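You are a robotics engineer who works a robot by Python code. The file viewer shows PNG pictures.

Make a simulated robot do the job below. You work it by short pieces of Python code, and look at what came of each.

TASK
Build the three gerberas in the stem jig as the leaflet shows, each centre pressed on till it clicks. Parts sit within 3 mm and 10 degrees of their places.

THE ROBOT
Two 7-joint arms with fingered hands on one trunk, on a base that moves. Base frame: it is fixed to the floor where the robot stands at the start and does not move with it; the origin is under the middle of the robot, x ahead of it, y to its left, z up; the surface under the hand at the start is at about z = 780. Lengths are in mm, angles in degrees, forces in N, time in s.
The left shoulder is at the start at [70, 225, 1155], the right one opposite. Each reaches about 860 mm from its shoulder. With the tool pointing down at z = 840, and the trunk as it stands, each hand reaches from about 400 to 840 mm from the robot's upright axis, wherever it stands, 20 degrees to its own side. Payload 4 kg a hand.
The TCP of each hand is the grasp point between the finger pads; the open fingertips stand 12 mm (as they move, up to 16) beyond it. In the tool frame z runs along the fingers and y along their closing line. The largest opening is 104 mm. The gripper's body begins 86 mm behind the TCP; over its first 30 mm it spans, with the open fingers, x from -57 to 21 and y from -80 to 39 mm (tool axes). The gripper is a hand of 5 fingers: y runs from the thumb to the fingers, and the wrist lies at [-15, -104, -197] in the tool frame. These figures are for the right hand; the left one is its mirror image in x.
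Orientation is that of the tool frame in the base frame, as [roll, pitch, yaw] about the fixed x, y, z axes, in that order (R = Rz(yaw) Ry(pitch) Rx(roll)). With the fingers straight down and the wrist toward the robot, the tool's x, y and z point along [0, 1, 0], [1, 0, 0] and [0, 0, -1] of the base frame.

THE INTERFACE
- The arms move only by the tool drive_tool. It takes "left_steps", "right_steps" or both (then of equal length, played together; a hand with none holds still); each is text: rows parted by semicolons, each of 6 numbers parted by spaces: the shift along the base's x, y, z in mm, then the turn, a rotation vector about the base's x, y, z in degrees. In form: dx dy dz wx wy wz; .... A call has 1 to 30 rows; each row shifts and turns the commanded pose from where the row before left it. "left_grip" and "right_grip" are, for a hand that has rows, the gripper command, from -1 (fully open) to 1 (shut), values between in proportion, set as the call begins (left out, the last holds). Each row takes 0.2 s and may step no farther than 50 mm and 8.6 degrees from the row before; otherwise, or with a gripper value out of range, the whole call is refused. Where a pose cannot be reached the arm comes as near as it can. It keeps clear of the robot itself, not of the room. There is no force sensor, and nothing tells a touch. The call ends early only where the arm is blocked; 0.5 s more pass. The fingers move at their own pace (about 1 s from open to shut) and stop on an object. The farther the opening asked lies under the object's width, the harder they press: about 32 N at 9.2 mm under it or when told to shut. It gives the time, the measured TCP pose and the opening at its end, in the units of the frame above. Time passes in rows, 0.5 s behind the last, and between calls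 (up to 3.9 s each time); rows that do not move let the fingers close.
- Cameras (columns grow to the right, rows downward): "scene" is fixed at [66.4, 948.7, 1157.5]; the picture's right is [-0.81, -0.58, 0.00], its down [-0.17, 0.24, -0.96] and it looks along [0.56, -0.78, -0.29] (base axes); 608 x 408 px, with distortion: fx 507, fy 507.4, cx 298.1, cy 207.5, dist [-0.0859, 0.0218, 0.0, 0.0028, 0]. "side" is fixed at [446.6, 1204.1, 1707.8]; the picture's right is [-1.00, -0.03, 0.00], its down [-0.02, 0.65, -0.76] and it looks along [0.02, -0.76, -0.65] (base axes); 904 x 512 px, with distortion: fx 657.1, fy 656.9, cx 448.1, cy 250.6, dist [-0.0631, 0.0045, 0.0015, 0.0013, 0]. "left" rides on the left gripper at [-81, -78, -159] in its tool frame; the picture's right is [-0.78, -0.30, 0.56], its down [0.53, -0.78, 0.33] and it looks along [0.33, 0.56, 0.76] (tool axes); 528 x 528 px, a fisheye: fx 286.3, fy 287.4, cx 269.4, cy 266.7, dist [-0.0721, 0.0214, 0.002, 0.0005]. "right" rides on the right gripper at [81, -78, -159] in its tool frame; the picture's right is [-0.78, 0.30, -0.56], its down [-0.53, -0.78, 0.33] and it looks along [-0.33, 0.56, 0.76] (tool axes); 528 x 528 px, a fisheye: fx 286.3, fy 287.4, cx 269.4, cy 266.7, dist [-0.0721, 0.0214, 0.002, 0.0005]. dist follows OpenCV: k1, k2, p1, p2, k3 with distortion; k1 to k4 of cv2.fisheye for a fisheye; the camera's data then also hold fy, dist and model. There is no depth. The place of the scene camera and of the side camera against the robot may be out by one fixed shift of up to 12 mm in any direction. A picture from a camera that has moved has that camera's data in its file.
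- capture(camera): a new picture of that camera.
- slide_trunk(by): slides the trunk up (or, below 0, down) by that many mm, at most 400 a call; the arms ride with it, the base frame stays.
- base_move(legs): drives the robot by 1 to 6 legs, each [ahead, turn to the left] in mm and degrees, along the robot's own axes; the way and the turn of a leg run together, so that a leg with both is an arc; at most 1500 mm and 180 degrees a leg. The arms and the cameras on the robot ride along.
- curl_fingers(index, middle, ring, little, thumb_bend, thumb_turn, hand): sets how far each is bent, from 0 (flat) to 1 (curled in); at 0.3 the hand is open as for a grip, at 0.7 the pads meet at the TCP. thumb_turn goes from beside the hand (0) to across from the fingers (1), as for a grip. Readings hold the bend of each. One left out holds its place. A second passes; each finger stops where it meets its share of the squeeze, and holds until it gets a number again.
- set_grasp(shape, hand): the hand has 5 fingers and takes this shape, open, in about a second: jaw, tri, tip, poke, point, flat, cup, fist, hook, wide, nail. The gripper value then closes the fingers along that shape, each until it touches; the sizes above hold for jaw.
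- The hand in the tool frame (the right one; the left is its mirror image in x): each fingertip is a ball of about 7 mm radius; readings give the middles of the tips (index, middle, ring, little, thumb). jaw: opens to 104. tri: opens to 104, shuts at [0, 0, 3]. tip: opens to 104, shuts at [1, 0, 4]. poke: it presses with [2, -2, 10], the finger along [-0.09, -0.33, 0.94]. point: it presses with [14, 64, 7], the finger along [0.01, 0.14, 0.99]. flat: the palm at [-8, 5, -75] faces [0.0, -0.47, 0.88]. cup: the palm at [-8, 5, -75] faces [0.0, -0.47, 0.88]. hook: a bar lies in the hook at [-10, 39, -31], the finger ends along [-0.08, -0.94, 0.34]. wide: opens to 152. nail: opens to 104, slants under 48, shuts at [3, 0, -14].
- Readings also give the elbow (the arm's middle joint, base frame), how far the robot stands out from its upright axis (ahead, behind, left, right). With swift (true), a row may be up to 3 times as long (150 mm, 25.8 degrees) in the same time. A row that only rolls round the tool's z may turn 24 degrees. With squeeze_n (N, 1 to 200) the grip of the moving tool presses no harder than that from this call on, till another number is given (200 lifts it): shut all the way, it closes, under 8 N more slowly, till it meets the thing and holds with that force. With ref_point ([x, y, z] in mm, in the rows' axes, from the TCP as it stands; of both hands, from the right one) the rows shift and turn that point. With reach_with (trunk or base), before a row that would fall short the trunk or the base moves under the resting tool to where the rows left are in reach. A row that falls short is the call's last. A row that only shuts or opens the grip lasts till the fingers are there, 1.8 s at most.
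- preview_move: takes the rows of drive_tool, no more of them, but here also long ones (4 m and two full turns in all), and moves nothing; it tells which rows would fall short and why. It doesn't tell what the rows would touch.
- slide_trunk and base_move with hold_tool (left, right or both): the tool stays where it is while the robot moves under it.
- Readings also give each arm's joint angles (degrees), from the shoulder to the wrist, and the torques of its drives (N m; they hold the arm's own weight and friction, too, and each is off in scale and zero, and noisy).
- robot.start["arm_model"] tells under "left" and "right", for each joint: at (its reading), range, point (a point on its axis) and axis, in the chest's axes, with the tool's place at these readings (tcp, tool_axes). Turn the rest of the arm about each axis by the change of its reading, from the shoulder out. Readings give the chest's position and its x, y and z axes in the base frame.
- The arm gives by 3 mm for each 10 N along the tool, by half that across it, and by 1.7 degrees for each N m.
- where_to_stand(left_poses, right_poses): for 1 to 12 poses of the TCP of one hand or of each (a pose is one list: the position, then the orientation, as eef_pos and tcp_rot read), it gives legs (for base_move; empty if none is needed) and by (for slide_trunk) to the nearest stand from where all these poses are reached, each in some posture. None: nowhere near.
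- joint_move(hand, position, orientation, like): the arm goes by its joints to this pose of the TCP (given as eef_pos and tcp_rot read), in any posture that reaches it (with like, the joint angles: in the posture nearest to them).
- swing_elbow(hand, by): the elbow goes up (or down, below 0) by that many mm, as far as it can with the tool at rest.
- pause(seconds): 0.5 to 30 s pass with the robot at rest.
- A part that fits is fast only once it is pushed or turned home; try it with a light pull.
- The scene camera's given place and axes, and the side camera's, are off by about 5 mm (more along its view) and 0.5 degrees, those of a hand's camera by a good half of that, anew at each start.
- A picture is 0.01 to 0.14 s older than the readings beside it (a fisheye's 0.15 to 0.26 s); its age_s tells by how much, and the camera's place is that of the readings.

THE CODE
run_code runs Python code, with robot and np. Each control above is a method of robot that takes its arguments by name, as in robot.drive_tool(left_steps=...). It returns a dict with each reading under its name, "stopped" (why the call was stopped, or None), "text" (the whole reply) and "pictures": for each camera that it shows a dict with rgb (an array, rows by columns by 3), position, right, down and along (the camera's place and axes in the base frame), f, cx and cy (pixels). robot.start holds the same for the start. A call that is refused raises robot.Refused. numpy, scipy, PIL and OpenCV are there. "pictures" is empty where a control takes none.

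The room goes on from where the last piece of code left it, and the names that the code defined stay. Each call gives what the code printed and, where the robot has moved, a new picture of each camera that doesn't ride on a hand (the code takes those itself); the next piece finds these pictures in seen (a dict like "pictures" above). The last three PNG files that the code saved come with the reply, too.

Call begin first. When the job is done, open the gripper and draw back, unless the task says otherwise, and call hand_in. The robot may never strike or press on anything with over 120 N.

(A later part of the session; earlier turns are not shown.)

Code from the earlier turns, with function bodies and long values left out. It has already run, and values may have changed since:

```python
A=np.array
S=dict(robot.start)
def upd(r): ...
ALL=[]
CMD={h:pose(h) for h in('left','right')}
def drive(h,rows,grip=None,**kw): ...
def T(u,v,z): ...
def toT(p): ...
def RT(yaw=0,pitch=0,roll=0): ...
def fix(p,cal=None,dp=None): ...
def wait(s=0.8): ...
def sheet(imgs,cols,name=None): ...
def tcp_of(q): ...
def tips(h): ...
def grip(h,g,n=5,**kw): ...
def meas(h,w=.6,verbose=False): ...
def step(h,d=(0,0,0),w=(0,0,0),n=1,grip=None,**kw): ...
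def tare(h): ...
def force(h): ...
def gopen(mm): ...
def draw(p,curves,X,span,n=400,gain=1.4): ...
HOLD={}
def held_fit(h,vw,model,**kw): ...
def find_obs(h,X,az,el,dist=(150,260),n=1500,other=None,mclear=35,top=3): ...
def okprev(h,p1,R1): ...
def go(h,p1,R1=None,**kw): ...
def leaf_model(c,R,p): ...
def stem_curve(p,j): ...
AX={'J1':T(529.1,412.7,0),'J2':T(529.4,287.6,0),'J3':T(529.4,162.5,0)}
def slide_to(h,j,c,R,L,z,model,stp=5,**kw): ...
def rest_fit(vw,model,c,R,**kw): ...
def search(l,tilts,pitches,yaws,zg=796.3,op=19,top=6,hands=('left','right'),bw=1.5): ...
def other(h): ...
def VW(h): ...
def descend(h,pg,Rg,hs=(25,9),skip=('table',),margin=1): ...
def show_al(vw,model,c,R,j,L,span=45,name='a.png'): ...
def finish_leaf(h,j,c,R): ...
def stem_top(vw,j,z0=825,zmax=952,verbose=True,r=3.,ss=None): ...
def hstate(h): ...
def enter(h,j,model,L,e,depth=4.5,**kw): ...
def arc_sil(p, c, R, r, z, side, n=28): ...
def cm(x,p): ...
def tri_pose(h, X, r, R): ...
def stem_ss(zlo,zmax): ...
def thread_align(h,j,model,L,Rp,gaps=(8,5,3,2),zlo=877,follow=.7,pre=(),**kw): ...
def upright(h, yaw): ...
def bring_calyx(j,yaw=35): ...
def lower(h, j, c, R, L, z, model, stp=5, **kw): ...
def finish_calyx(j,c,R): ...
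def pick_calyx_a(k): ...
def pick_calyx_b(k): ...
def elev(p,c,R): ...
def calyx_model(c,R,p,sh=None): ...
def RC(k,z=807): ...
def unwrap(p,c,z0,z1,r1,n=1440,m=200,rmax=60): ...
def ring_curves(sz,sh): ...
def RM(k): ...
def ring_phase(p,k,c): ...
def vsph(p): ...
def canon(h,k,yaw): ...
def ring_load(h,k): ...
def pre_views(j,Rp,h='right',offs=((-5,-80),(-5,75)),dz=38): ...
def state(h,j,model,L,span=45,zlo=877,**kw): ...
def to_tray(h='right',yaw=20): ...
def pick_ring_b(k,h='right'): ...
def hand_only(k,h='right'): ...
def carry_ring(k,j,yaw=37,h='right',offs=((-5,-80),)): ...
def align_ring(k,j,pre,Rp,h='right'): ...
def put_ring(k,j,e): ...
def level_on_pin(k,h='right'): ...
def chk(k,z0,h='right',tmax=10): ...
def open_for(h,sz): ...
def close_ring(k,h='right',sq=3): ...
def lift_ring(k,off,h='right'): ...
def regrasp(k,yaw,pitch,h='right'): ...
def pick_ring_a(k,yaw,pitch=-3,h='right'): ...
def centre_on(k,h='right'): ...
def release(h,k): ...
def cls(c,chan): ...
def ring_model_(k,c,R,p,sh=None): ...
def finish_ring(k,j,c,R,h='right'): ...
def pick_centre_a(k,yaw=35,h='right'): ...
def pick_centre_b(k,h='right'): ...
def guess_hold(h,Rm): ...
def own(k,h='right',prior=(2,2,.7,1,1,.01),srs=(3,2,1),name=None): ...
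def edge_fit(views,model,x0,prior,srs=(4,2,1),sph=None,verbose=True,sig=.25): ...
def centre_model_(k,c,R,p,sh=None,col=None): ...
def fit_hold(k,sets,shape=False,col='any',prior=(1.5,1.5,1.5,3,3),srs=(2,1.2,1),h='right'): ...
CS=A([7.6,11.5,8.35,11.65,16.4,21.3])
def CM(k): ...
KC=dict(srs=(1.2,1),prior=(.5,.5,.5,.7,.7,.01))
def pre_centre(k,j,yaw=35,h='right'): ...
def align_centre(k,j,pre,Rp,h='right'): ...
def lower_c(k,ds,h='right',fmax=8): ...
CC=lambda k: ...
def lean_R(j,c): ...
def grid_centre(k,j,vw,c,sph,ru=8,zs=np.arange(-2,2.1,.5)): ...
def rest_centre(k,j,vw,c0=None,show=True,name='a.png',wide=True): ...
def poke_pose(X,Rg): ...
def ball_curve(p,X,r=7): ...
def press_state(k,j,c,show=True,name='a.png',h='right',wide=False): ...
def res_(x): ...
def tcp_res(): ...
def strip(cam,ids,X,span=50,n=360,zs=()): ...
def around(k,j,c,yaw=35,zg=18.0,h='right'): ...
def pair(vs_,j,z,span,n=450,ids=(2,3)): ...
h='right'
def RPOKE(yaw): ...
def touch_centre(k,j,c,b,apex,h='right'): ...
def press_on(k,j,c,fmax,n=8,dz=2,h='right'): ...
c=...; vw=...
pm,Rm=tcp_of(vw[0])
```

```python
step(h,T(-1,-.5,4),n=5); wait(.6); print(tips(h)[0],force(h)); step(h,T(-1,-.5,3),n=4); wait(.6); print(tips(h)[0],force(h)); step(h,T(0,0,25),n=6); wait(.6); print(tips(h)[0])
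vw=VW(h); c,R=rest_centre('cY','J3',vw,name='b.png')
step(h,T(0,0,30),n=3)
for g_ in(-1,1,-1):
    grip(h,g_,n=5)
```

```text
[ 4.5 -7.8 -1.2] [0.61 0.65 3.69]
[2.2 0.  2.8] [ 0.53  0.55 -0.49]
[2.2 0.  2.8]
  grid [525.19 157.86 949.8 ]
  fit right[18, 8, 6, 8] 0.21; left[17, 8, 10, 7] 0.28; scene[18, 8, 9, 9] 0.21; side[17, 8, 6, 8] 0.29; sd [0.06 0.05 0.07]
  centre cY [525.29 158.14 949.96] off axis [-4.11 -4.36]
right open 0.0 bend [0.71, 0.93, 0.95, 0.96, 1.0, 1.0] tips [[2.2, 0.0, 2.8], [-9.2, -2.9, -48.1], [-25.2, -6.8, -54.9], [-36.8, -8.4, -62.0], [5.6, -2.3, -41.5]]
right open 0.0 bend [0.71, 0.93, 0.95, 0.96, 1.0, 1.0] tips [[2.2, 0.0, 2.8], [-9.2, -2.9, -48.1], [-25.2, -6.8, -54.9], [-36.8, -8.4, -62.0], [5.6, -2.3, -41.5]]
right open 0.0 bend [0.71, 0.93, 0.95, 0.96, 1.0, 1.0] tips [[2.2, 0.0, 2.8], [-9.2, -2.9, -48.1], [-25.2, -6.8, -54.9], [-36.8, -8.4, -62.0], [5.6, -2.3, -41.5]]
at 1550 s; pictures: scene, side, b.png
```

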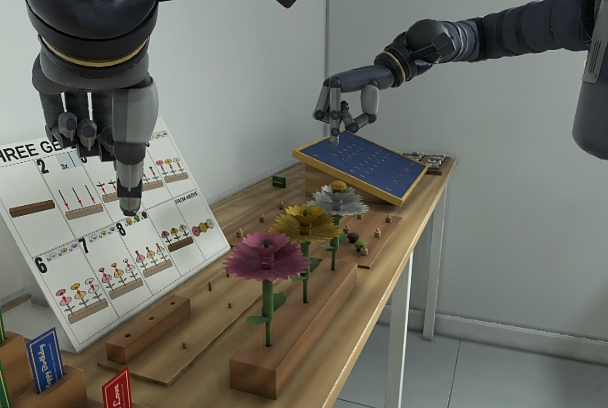

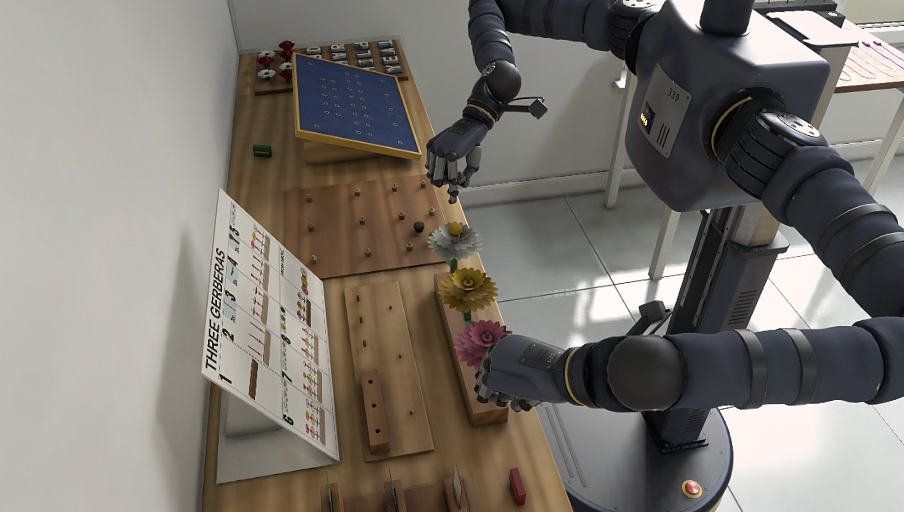

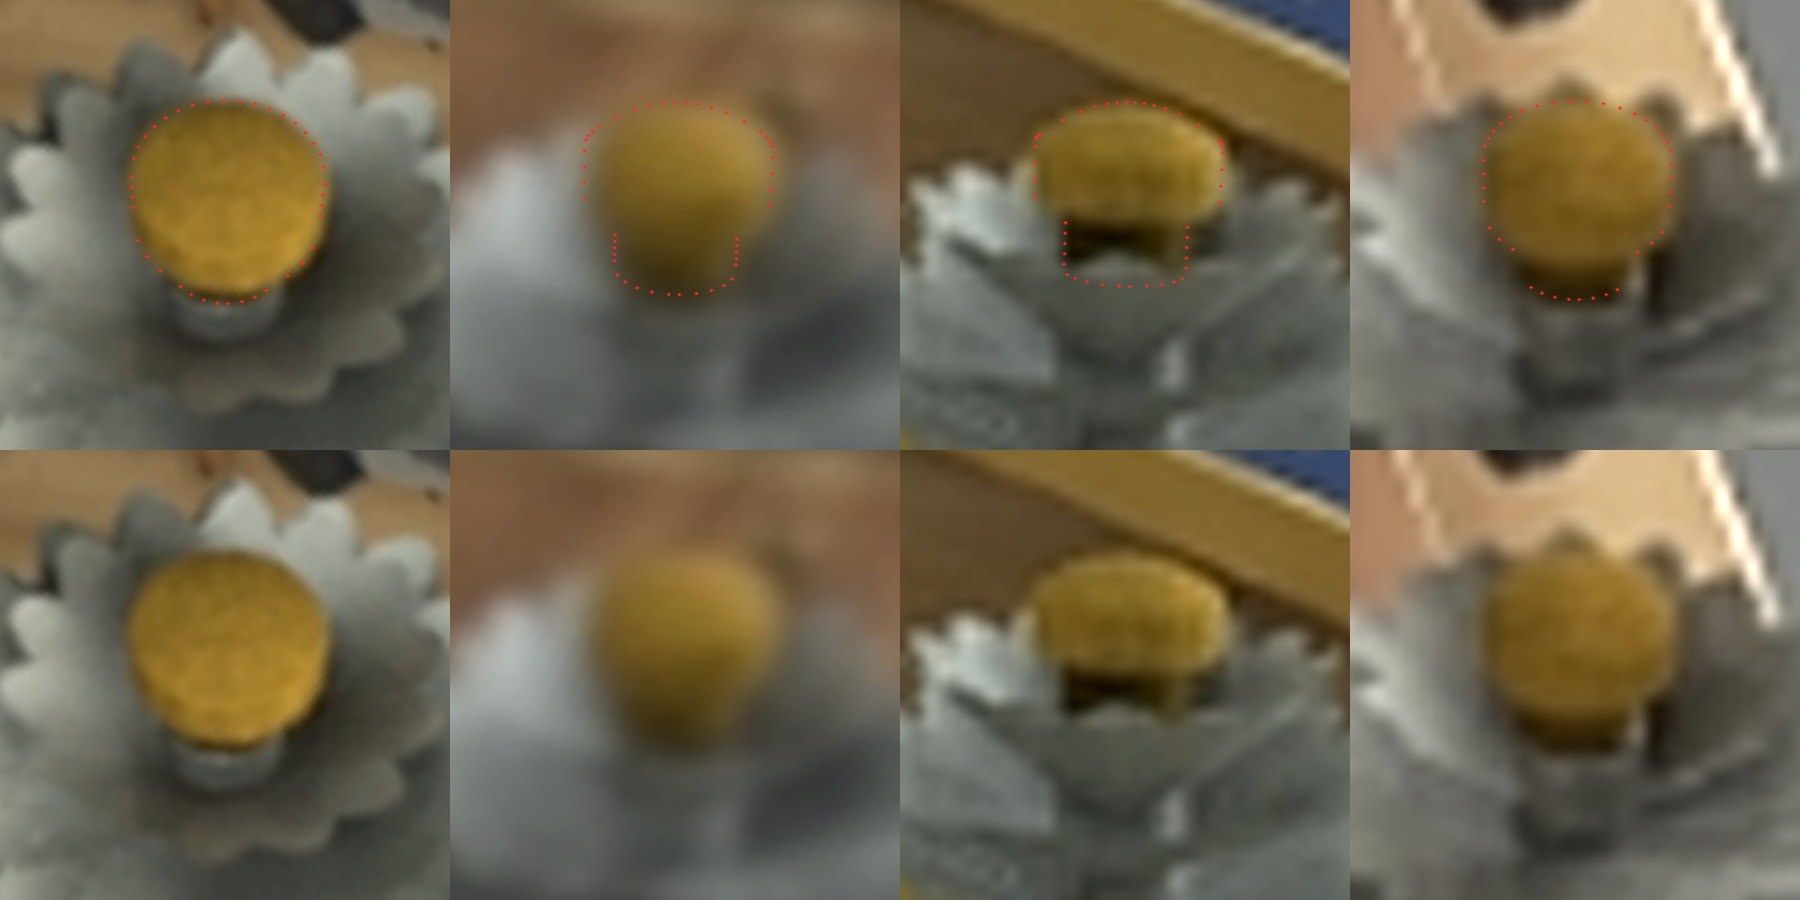

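```python
drive(h,[np.zeros(6)]*2,-1,squeeze_n=1)
Rg=RPOKE(35); apex=c+R[:,2]*CS[5]; pg=poke_pose(apex,Rg)
go(h,pg+[0,0,12],Rg,step=10,margin=4,skip=('stem3',)); wait(.5); tare(h)
vw,c,b,apex,Fo=press_state('cY','J3',c,show=False)
vw,c,b,apex,Fo=touch_centre('cY','J3',c,b,apex)
vw,c,b,apex,Fo=press_on('cY','J3',c,23)
```

```text
right [524.35 156.28 993.7 ] clear ((21.3, 'rWs', 'thb2'), (192.2, 'rWs', 'fore'), 403, np.float64(0.0)) fore now (191.7, 'rWs') q [ 73.  51. -93. 133.  24. -48.  71.] elb [ 348. -272. 1171.] open 0.0
  F [0. 0. 0.] centre [525.2  158.34 949.95] off axis [-4.2  -4.16] ball-apex [-0.4   0.43 20.3 ] cmd-meas [-0.23 -0.01 -0.61] tip [2.2 0.  2.8]
  F [0. 0. 0.] centre [525.19 158.35 949.71] off axis [-4.21 -4.15] ball-apex [ 0.11 -0.06  8.56] cmd-meas [-0.62 -0.17  0.57] tip [2.2 0.  2.8]
  F [-0.15  0.16  0.43] centre [525.   158.35 949.36] off axis [-4.4  -4.15] ball-apex [0.33 0.07 6.81] cmd-meas [-0.91 -0.38  0.47] tip [2.2 0.  2.8]
  F [-0.14 -0.09  0.64] centre [526.73 158.14 947.88] off axis [-2.67 -4.36] ball-apex [0.3  1.89 7.12] cmd-meas [-0.6  -0.63 -0.46] tip [1.9 2.3 4.1]
  F [0.62 1.43 3.56] centre [526.05 158.75 949.48] off axis [-3.35 -3.75] ball-apex [ 0.31 -0.4   6.12] cmd-meas [-1.01 -0.12 -1.2 ] tip [1.9 1.3 2.2]
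  F [0.86 0.81 3.53] centre [528.86 161.79 949.55] off axis [-0.54 -0.71] ball-apex [ 0.52 -0.1   6.41] cmd-meas [-1.06 -0.1  -1.98] tip [1.9 1.3 2.2]
  F [0.67 1.03 7.15] centre [526.05 160.6  949.72] off axis [-3.35 -1.9 ] ball-apex [-1.35 -0.06  4.82] cmd-meas [-0.78 -0.02 -3.63] tip [ 3.6 -3.4  1.9]
     ball z 975.84 None
at 1566 s; pictures: scene, side, a.png
```

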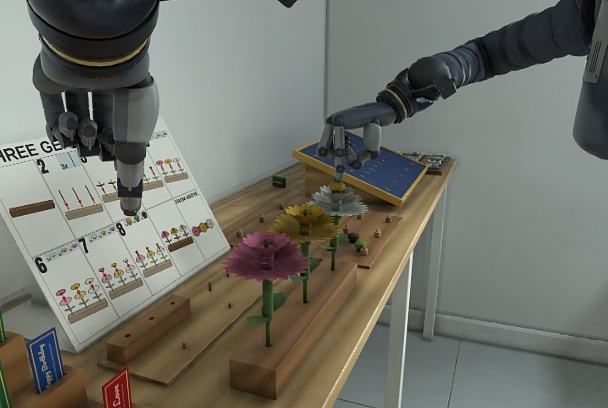

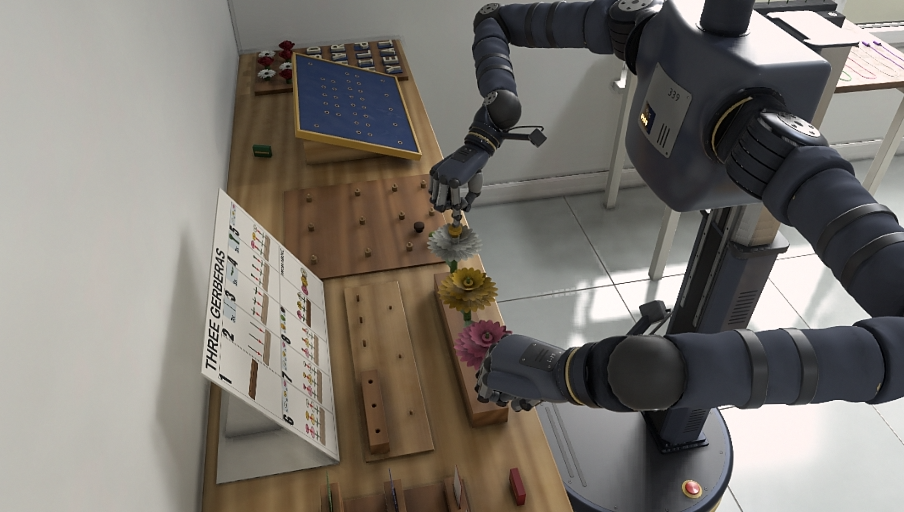

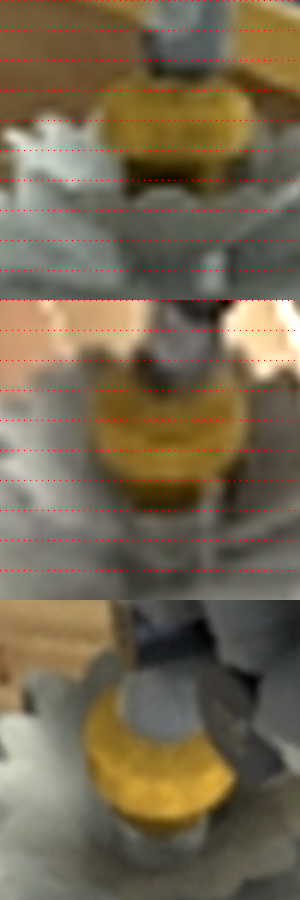

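```python
for i in range(4):
    e_=toT(AX['J3']-c); step(h,T(np.clip(e_[0],-3,3),np.clip(e_[1],-3,3),-.5),n=3); wait(1.0); vw,c,b,apex,Fo=press_state('cY','J3',AX['J3']+T(-2,-1,949.3),wide=True); print('    ',S['right_bend'][0],toT(b))
    if np.linalg.norm((b-apex)[:2])>4: break
pm,Rm=tcp_of(vw[0]); _=sheet([draw(vw[2],[],pm+[0,0,30],130,700,gain=1.6),draw(vw[0],[],pm+[0,0,10],100,700,gain=1.6)],2,'b.png')
```

```text
F [0.16 0.63 5.66] centre [533.8  164.71 949.64] off axis [4.4  2.21] ball-apex [-0.84  0.01  4.15] cmd-meas [-0.56 -0.07 -3.55] tip [2.  3.1 4.2]
     0.69 [533.55 165.02 975.08]
  F [0.9  1.05 8.17] centre [529.21 162.23 949.18] off axis [-0.19 -0.27] ball-apex [-1.24 -0.25  5.26] cmd-meas [-0.35 -0.28 -4.27] tip [2.6 0.8 3. ]
     0.7 [527.94 161.95 975.74]
  F [1.06 1.19 7.96] centre [531.51 163.54 949.49] off axis [2.11 1.04] ball-apex [-2.23 -0.81  4.09] cmd-meas [ 0.08 -0.38 -4.4 ] tip [1.9 2.4 4. ]
     0.68 [529.57 162.88 974.88]
  F [0.33 0.13 9.17] centre [529.82 162.97 949.73] off axis [0.42 0.47] ball-apex [-2.37 -0.22  3.94] cmd-meas [-0.01 -0.69 -4.68] tip [2.5 2.8 3.9]
     0.68 [527.5  162.81 974.97]
at 1576 s; pictures: scene, side, a.png, b.png
```

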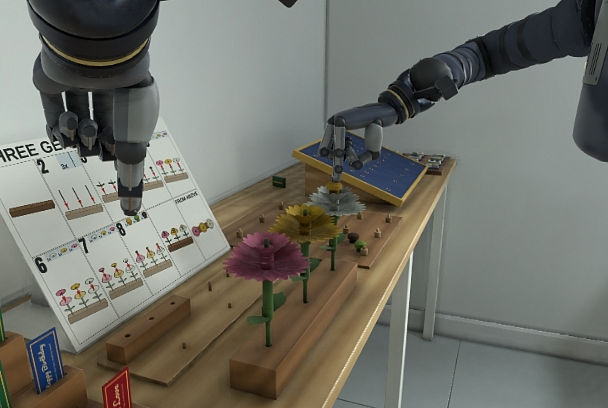

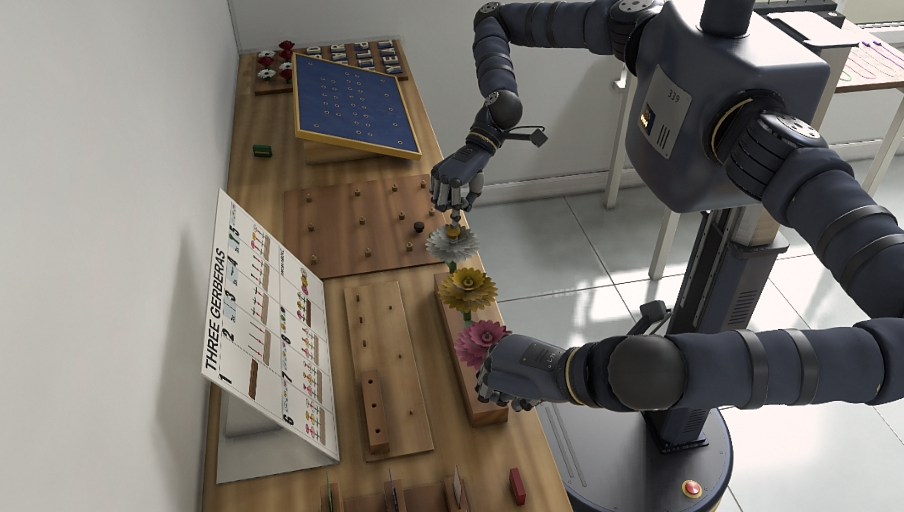

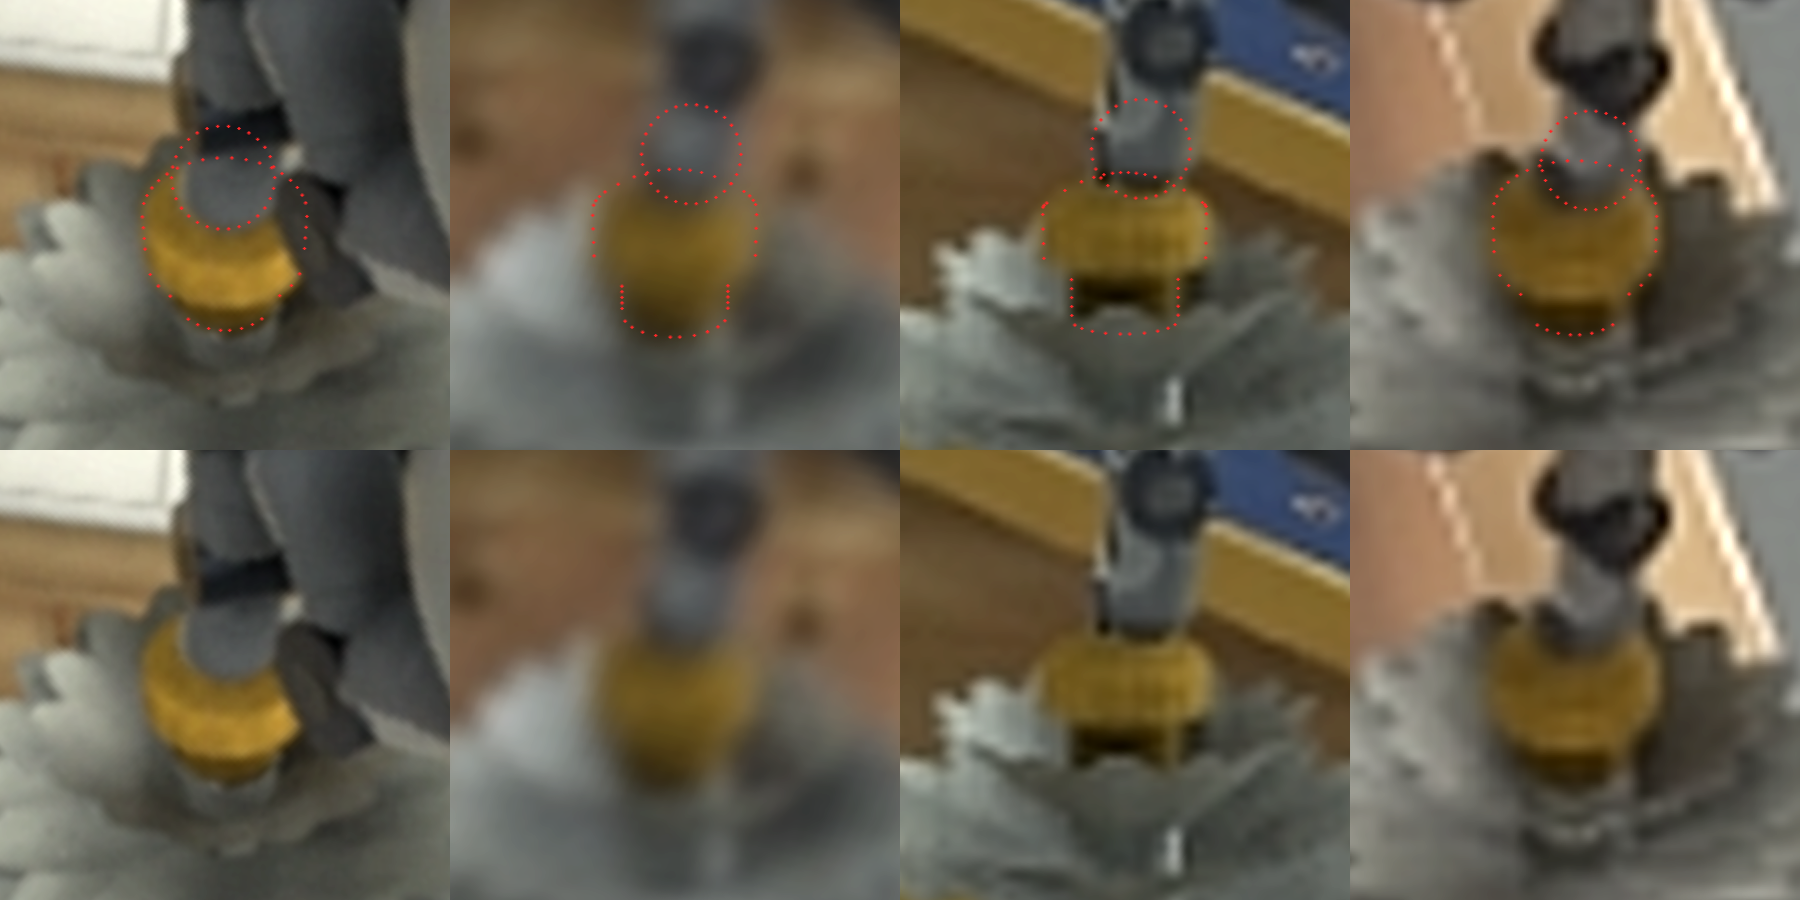

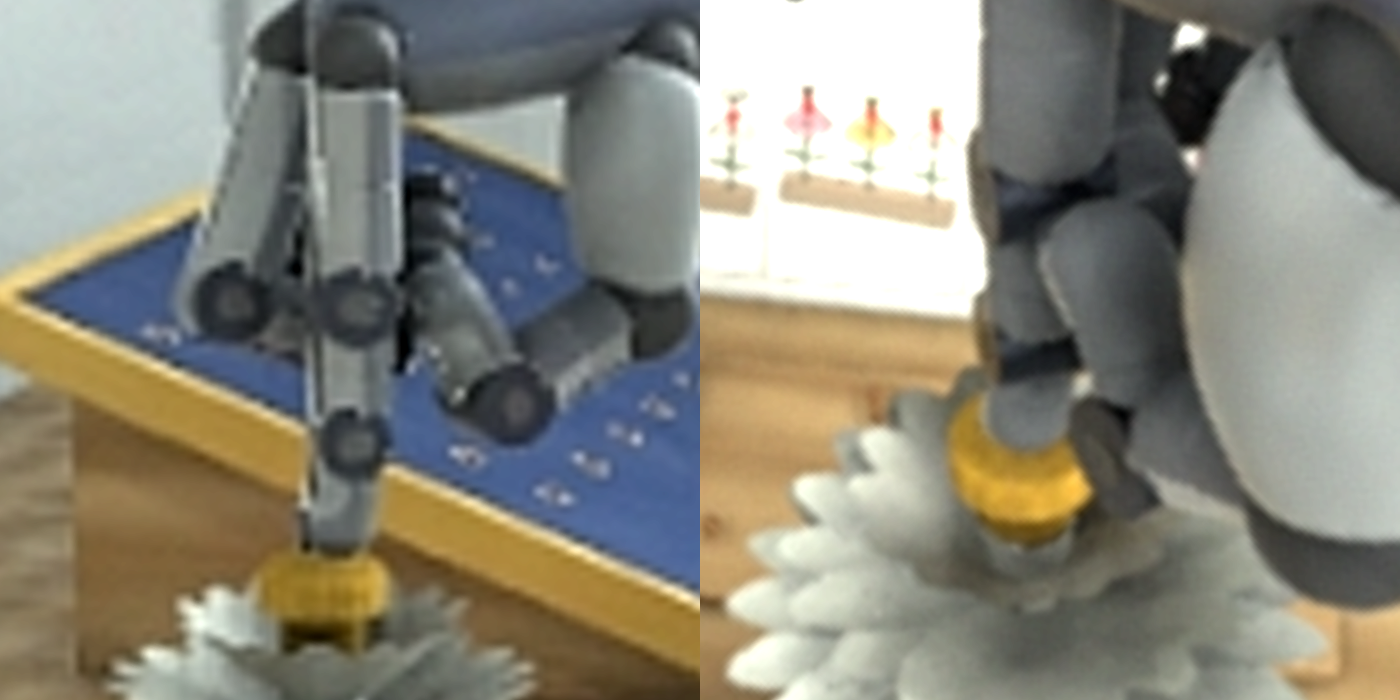

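```python
def press_on(k,j,c,fmax,n=8,dz=2,h='right'):
    ids=[]
    for i in range(n):
        e_=toT(AX[j]-c); step(h,T(np.clip(e_[0]*.5,-.7,.7)-.1*dz,np.clip(e_[1]*.5,-.7,.7)-.15*dz,-dz),n=4); st=S['stopped']; wait(.5)
        vw,c,b,apex,Fo=press_state(k,j,c,show=False,wide=True); ids.append(vw); print('     ball z %.2f'%b[2],st)
        if np.linalg.norm((b-apex)[:2])>4 or Fo[2]>fmax or np.linalg.norm((c-AX[j])[:2])>4 or st or tips(h)[0][1]<-2: break
    ids=ids[-6:]; X_=AX[j]+[0,0,958]
    sheet(strip('scene',[v[2]['id'] for v in ids],X_,48,300)+strip('side',[v[3]['id'] for v in ids],X_,48,300)+[draw(v[0],[],X_,48,300) for v in ids],len(ids),'a.png')
    return vw,c,b,apex,Fo
vw,c,b,apex,Fo=press_on('cY','J3',c,23)
```

```text
F [ 0.96  1.25 12.85] centre [524.7  159.92 948.77] off axis [-4.7  -2.58] ball-apex [-1.56 -0.49  6.64] cmd-meas [-0.62 -0.16 -7.64] tip [ 3.5 -2.4  1.3]
     ball z 976.71 None
at 1578 s; pictures: scene, side, a.png
```

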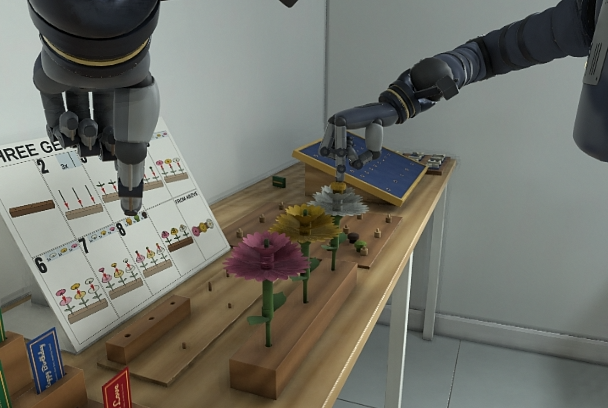

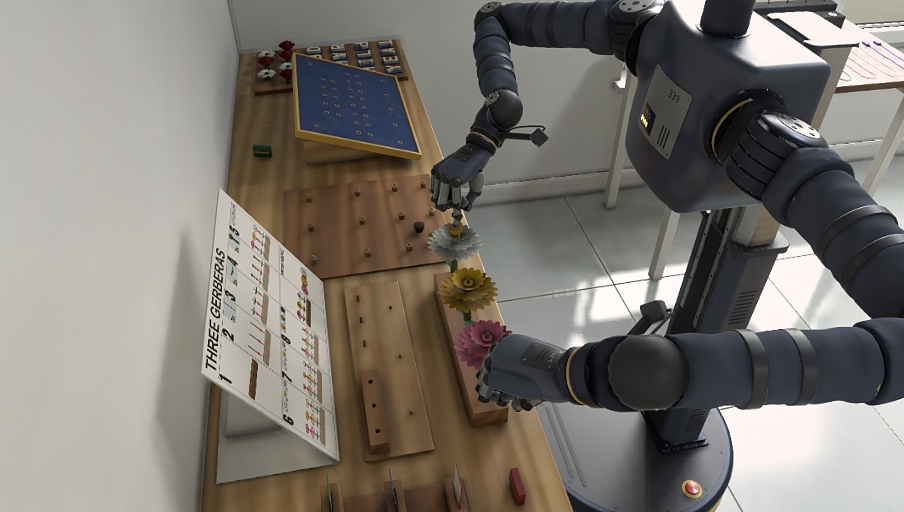

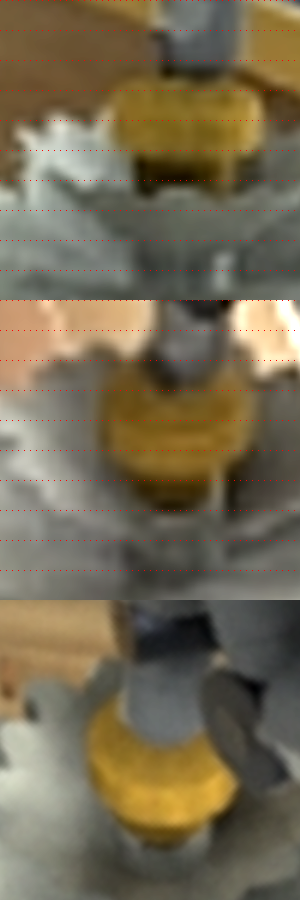

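```python
def press_on(k,j,c,fmax,n=8,dz=2,h='right'):
    ids=[]
    for i in range(n):
        step(h,T(0,-.1*dz,-dz),n=4); st=S['stopped']; wait(.5)
        vw,c,b,apex,Fo=press_state(k,j,c*.6+(AX[j]+[0,0,949.3])*.4,show=False,wide=True); ids.append(vw); print('     ball z %.2f'%b[2],st)
        if np.linalg.norm((b-apex)[:2])>4.5 or Fo[2]>fmax or np.hypot(*Fo[:2])>5 or st or tips(h)[0][1]<-10: break
    ids=ids[-6:]; X_=AX[j]+[0,0,958]
    sheet(strip('scene',[v[2]['id'] for v in ids],X_,48,300)+strip('side',[v[3]['id'] for v in ids],X_,48,300)+[draw(v[0],[],X_,48,300) for v in ids],len(ids),'a.png')
    return vw,c,b,apex,Fo
grid_centre.__defaults__=(8,np.arange(-3,2.1,.5))
vw,c,b,apex,Fo=press_on('cY','J3',c,22,n=3)
```

```text
F [ 0.6   0.91 15.27] centre [527.58 161.2  947.84] off axis [-1.82 -1.3 ] ball-apex [-1.37  0.03  5.31] cmd-meas [ 0.29 -0.89 -8.19] tip [2.  1.5 3.4]
     ball z 974.45 None
  F [ 0.76  1.2  18.46] centre [529.65 162.97 949.36] off axis [0.25 0.47] ball-apex [-1.01 -0.44  3.48] cmd-meas [ 0.05 -1.42 -9.98] tip [1.5 4.  4.4]
     ball z 974.15 None
  F [ 1.61  2.09 21.26] centre [529.9  163.02 949.32] off axis [0.5  0.52] ball-apex [-2.   -0.03  4.1 ] cmd-meas [ -0.67  -1.65 -12.3 ] tip [2.7 3.2 4. ]
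     ball z 974.72 None
at 1585 s; pictures: scene, side, a.png
```

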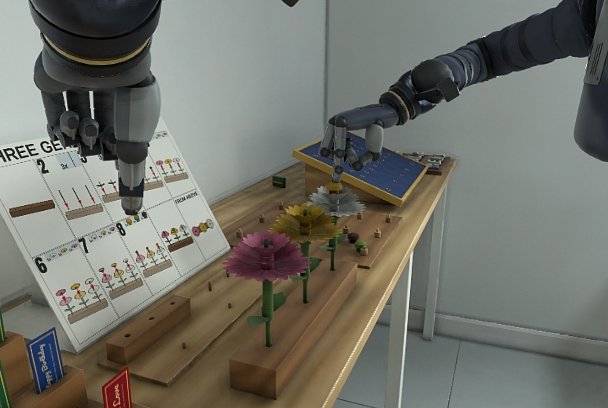

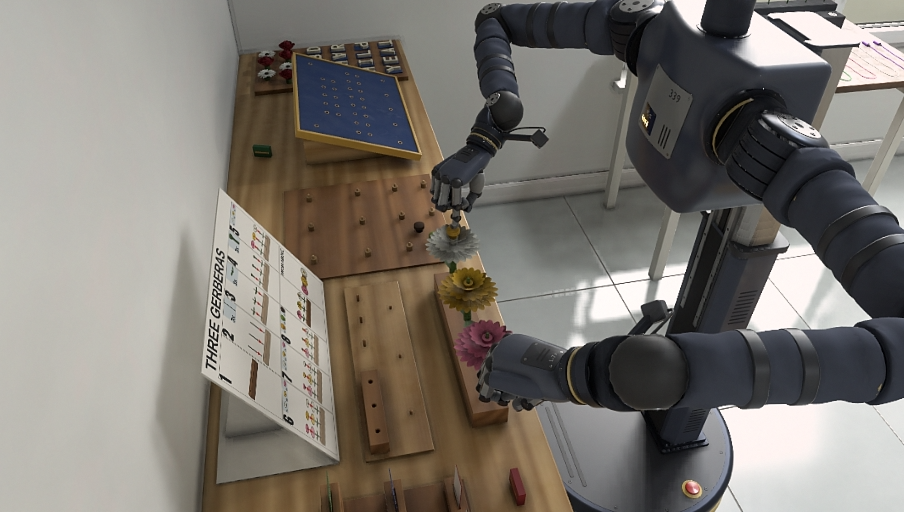

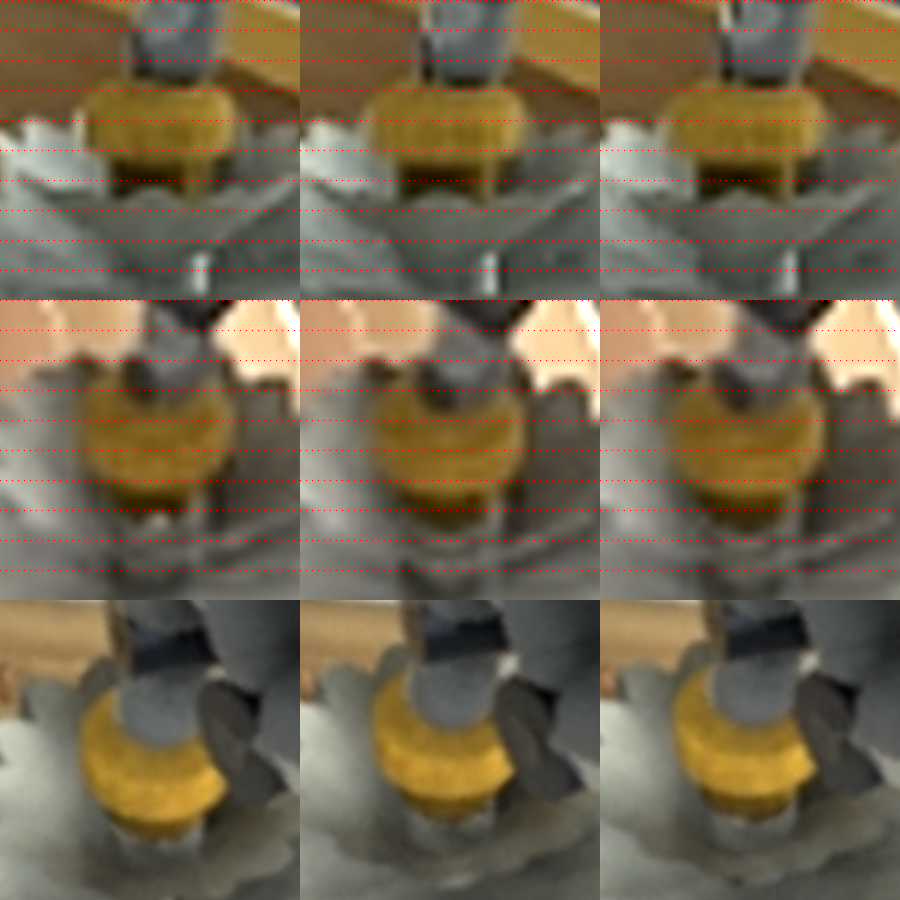

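```python
vw,c,b,apex,Fo=press_on('cY','J3',c,30,n=4)
```

```text
F [ 1.83  1.34 23.09] centre [530.22 163.34 949.15] off axis [0.82 0.84] ball-apex [-2.24  0.05  3.97] cmd-meas [ -0.79  -2.3  -14.  ] tip [2.7 3.2 4. ]
     ball z 974.43 None
  F [ 1.4   1.3  27.11] centre [529.65 163.58 949.18] off axis [0.25 1.08] ball-apex [-1.88  0.17  3.28] cmd-meas [  0.12  -2.76 -15.67] tip [2.4 3.6 4.5]
     ball z 973.76 None
  F [ 1.72  1.28 30.28] centre [530.28 163.84 948.8 ] off axis [0.88 1.34] ball-apex [-2.34 -0.14  3.61] cmd-meas [ -0.14  -2.93 -17.6 ] tip [2.4 3.6 4.5]
     ball z 973.70 None
at 1592 s; pictures: scene, side, a.png
```

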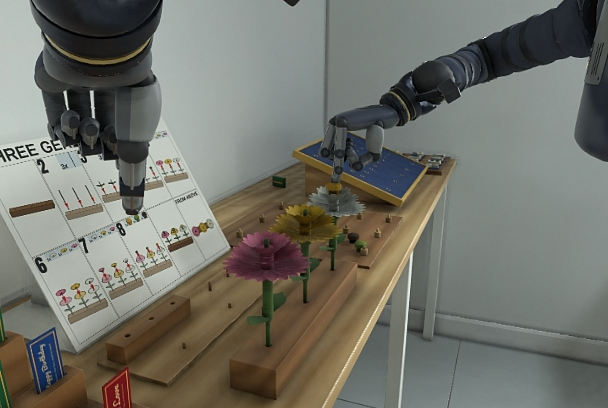

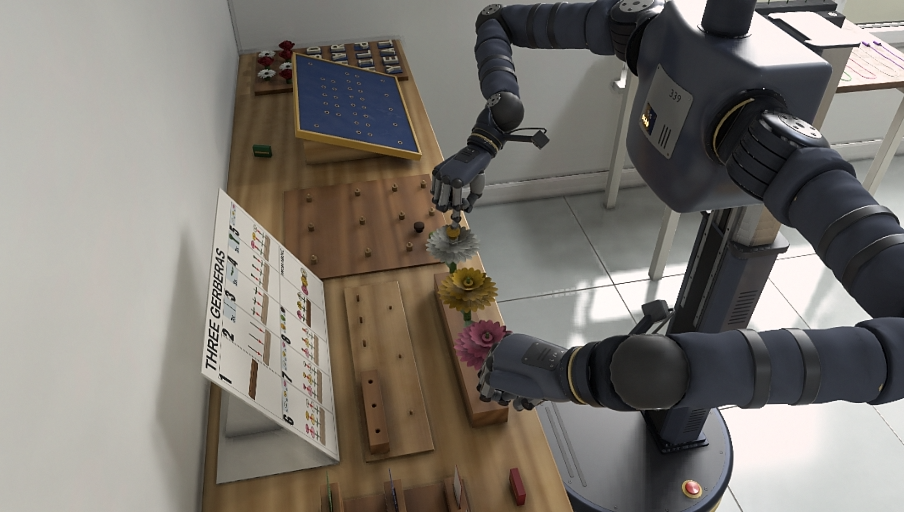

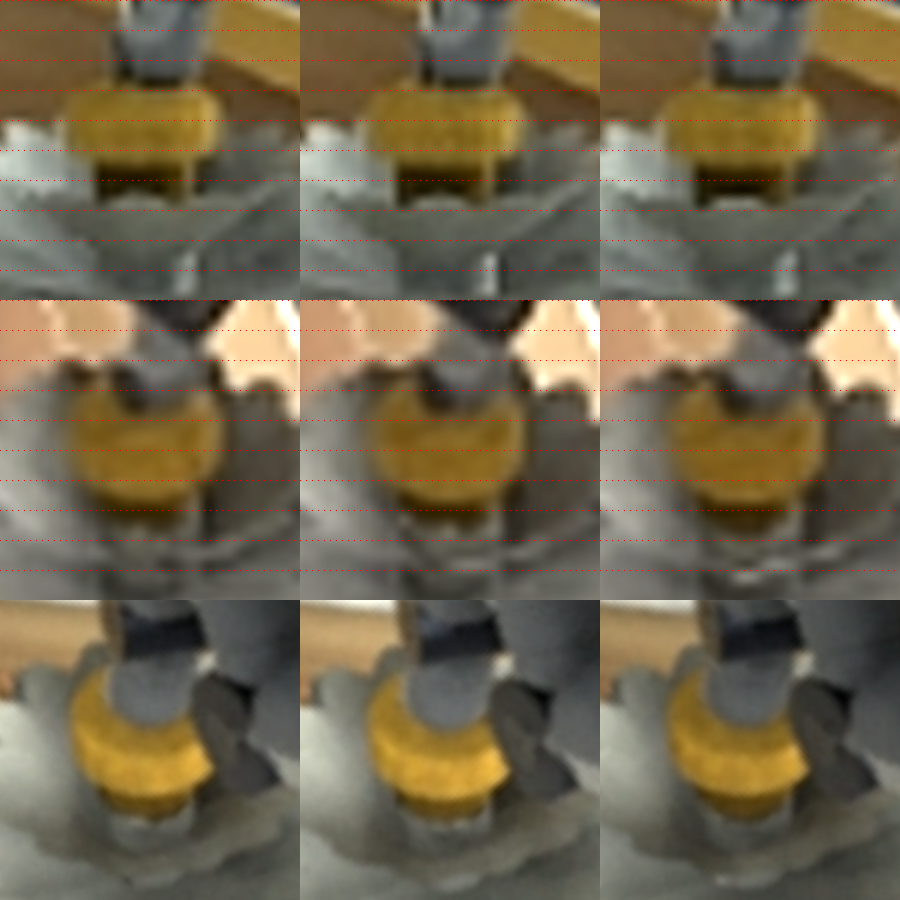

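```python
def unload(j,h='right'):
    q,pm,Rm=meas(h); d=pm-CMD[h][0]
    step(h,d*.55,n=8); wait(.5); print('  ',force(h),tips(h)[0]); step(h,d*.35,n=8); wait(.5); print('  ',force(h),tips(h)[0])
    step(h,d*.1+[0,0,5],n=10); step(h,[0,0,20],n=4); wait(.6)
unload('J3')
vw=VW(h); c,R=rest_centre('cY','J3',vw,name='b.png')
sc=[p['id'] for p in ALL if p['cam']=='scene']; sd_=[p['id'] for p in ALL if p['cam']=='side']
_=sheet(strip('scene',[1687],T(531.5,160.2,958),48,450)+strip('scene',sc[-1:],c*[1,1,0]+[0,0,958],48,450)+strip('side',[1688],T(531.5,160.2,958),48,450)+strip('side',sd_[-1:],c*[1,1,0]+[0,0,958],48,450),4,'a.png')
```

```text
[ 1.12  0.79 15.3 ] [2.4 2.4 3.7]
   [-0.27 -0.25  6.59] [2.4 2.4 3.7]
  grid [533.67 158.89 949.3 ]
  fit right[7, 8, 6, 8] 0.19; left[18, 8, 10, 9] 0.41; scene[18, 6, 9, 9] 0.09; side[18, 8, 5, 8] 0.29; sd [0.07 0.06 0.08]
  centre cY [533.2  159.29 949.97] off axis [ 3.8  -3.21]
at 1602 s; pictures: scene, side, b.png, a.png
```

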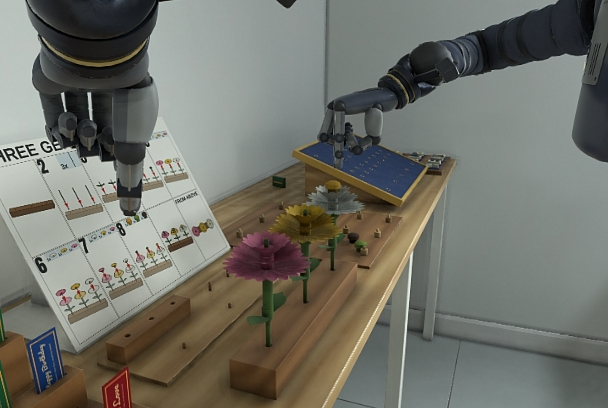

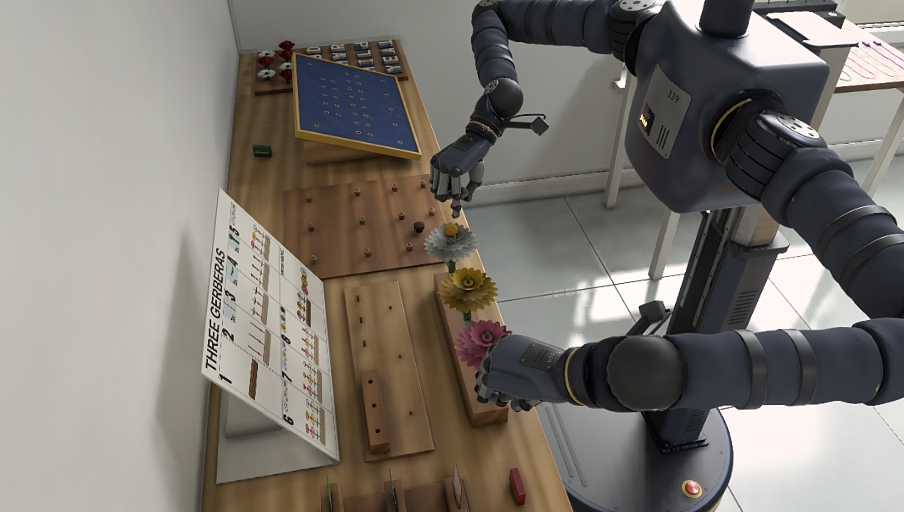

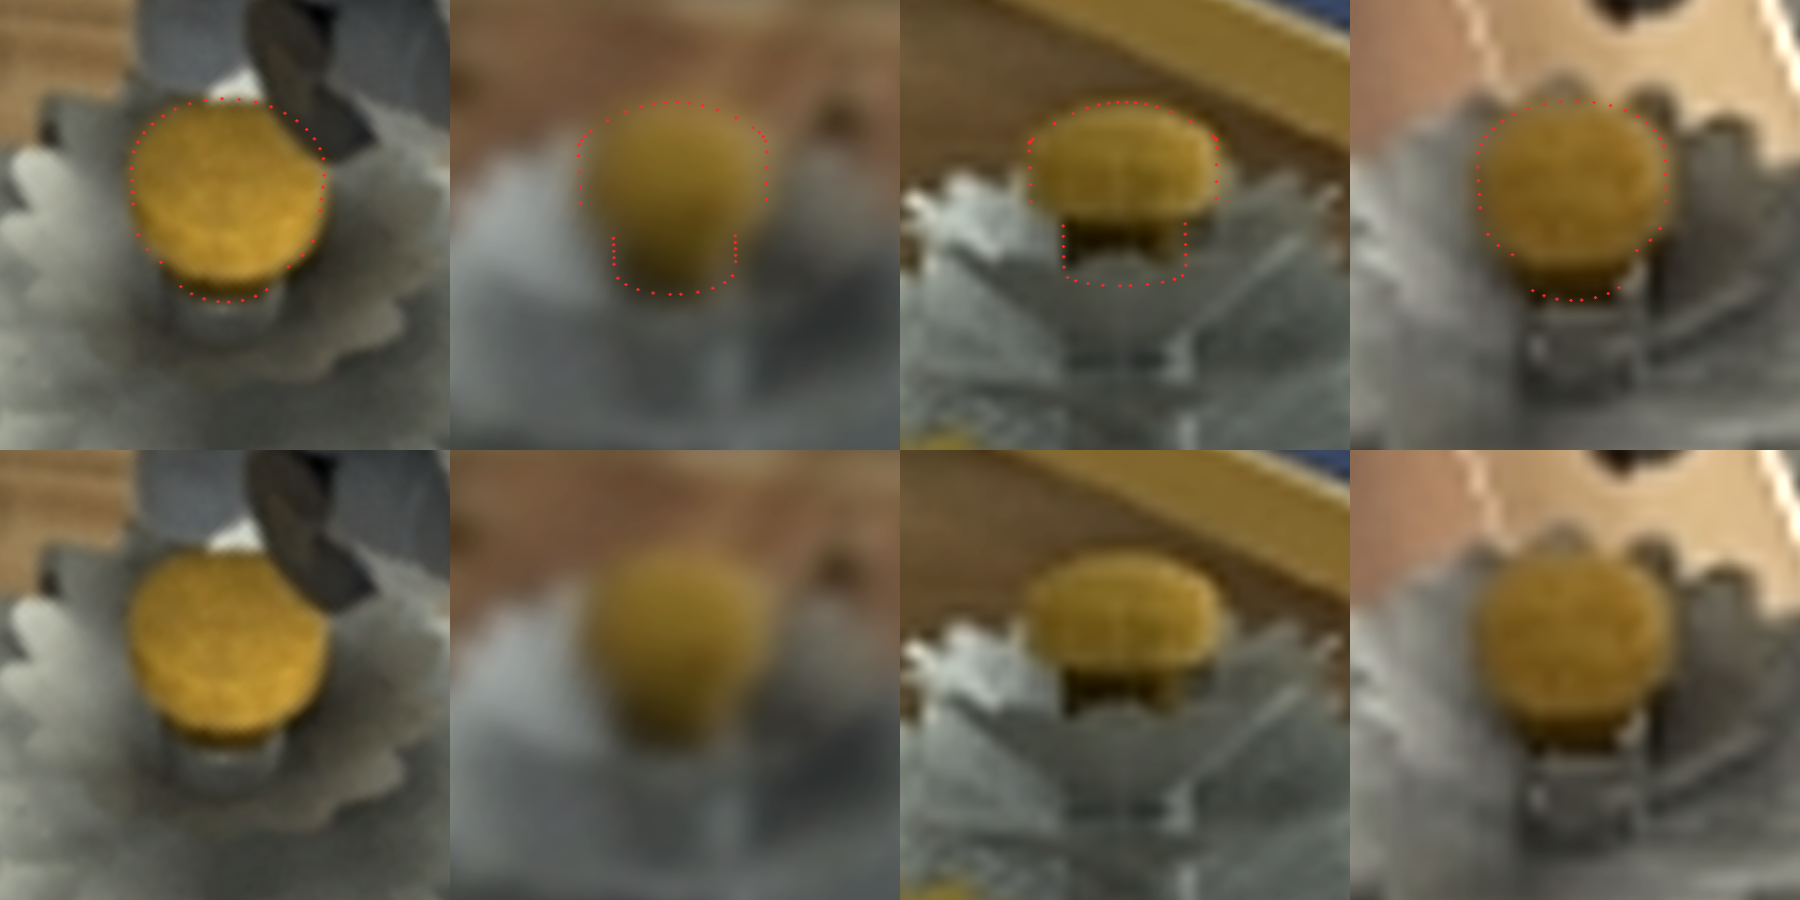

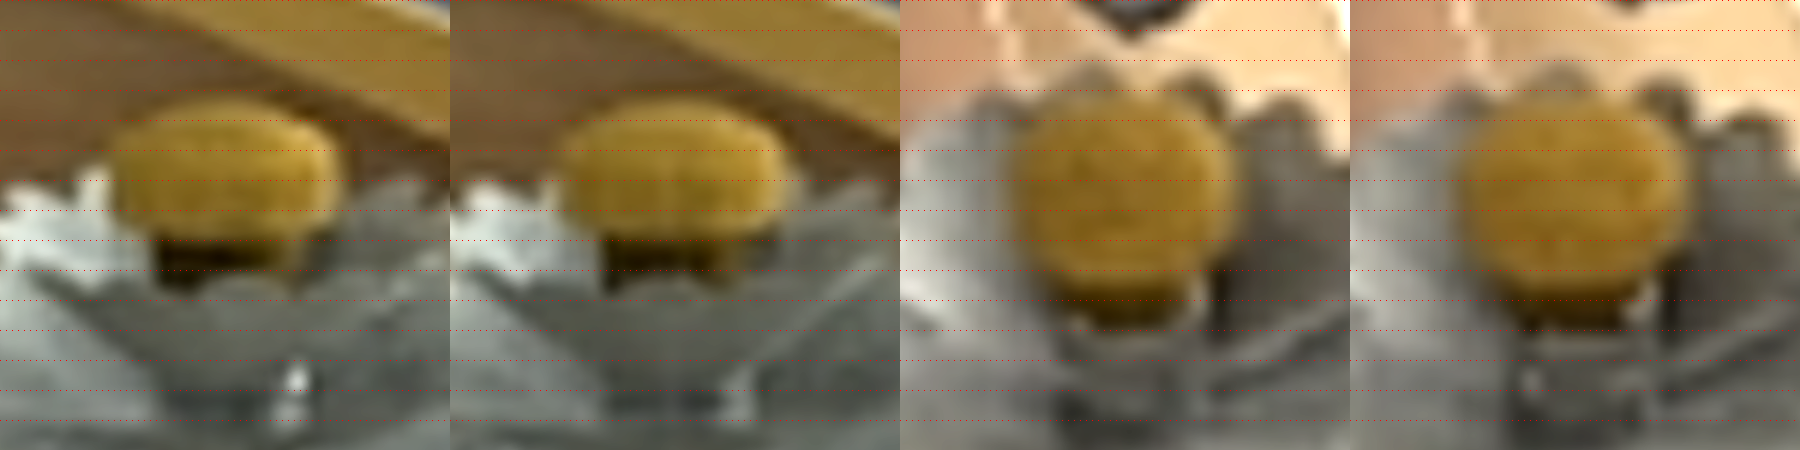

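```python
def pull_test(k,j,c,yaw=35,h='right',lift=5):
    st='stem'+j[1]; go(h,AX[j]+[0,0,1035],RT(yaw),step=15,skip=(st,))
    upd(robot.set_grasp(shape='tri',hand=h)); grip(h,gopen(26),n=8,squeeze_n=8)
    Rg=RT(yaw); pg=c-Rg@A([0,-.3,18.8]); go(h,pg+[0,0,22],Rg,step=10,margin=4,skip=(st,)); wait(.5)
    vw,c,R=around(k,j,c,yaw,zg=18.8)
    grip(h,1,n=10,squeeze_n=4); wait(.6)
    vw=VW(h); c,R=rest_centre(k,j,vw,c0=c,show=False); pm,Rm=tcp_of(vw[0]); HOLD[h]=(Rm.T@(c-pm),Rm.T@R); print(HOLD[h][0])
    e_=(AX[j]-c)*[1,1,0]; step(h,e_,n=3); wait(.6); vwa=VW(h); pm,Rm,c,R=held_fit(h,vwa,CM(k),**KC); tare(h)
    step(h,[0,0,lift],n=5); wait(.6); print('force',force(h)); vwb=VW(h); pm,Rm,c2,R=held_fit(h,vwb,CM(k),**KC)
    sheet(pair([vwa,vwb],j,950,90)+pair([vwa,vwb],j,870,140,ids=(2,1)),4,'a.png'); return vwa,vwb,c,c2
vwa,vwb,c,c2=pull_test('cY','J3',c)
```

```text
right [ 530.39  162.95 1033.7 ] clear ((35.7, 'rWs', 'thb2'), (218.3, 'rWs', 'fore'), 371, np.float64(0.0)) fore now (242.0, 'rWs') q [ 92.  39. -94. 124.  59. -65.  58.] elb [ 410. -215. 1246.] open 0.0
right open 26.6 bend [0.6, 0.6, 0.95, 0.96, 0.6, 1.0] tips [[9.0, 19.9, 3.9], [-7.7, 19.7, 4.6], [-25.2, -6.8, -54.9], [-36.9, -7.8, -62.4], [0.5, -21.2, 2.4]]
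right [532.98 159.65 990.8 ] clear ((20.8, 'rWs', 'idx2'), (199.2, 'rWs', 'fore'), 374, np.float64(0.0)) fore now (199.3, 'rWs') q [ 86.  39. -96. 124.  51. -62.  59.] elb [ 407. -219. 1219.] open 26.6
  above [ 0.71 -0.34  7.49]
  fit right[18, 6, 4, 8] 0.24; left[11, 8, 10, 7] 0.39; scene[18, 8, 7, 10] 0.18; side[13, 4, 3, 7] 0.25; sd [0.07 0.06 0.09]
  centre cY [530.93 159.49 949.83] off axis [ 1.53 -3.01]
  force [0.21 0.05 1.18] in tool [ 2.   -2.58 18.64]
right open 16.9 bend [0.63, 0.64, 0.98, 0.99, 0.63, 1.0] tips [[8.8, 15.5, 3.8], [-9.2, 14.5, 4.4], [-25.2, -6.7, -59.5], [-36.5, -7.0, -65.7], [0.2, -18.5, 3.5]]
  grid [532.39 159.14 948.83]
  fit right[16, 4, 3, 8] 0.27; left[12, 4, 10, 8] 0.42; scene[15, 4, 6, 10] 0.19; side[11, 4, 3, 5] 0.25; sd [0.07 0.07 0.1 ]
  centre cY [532.02 159.33 949.58] off axis [ 2.62 -3.17]
[ 1.36 -1.81 18.69]
  fit right[16, 4, 3, 8] 0.20; left[15, 4, 10, 8] 0.46; scene[15, 4, 10, 10] 0.24; side[11, 4, 3, 5] 0.15; sd [0.11 0.14 0.1  0.58 0.56 0.01]
  part [528.97 162.21 949.79] rot [ 0.87  0.96 -0.06] in tool [ 0.95 -2.04 18.65]
force [-0.34 -0.79 -0.31]
  fit right[16, 4, 3, 8] 0.22; left[10, 4, 9, 6] 0.39; scene[15, 4, 7, 10] 0.24; side[11, 4, 3, 5] 0.12; sd [0.11 0.13 0.11 0.56 0.57 0.01]
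  part [529.1  162.44 954.52] rot [ 0.32  0.74 -0.02] in tool [ 0.92 -2.05 18.76]
at 1623 s; pictures: scene, side, a.png
```

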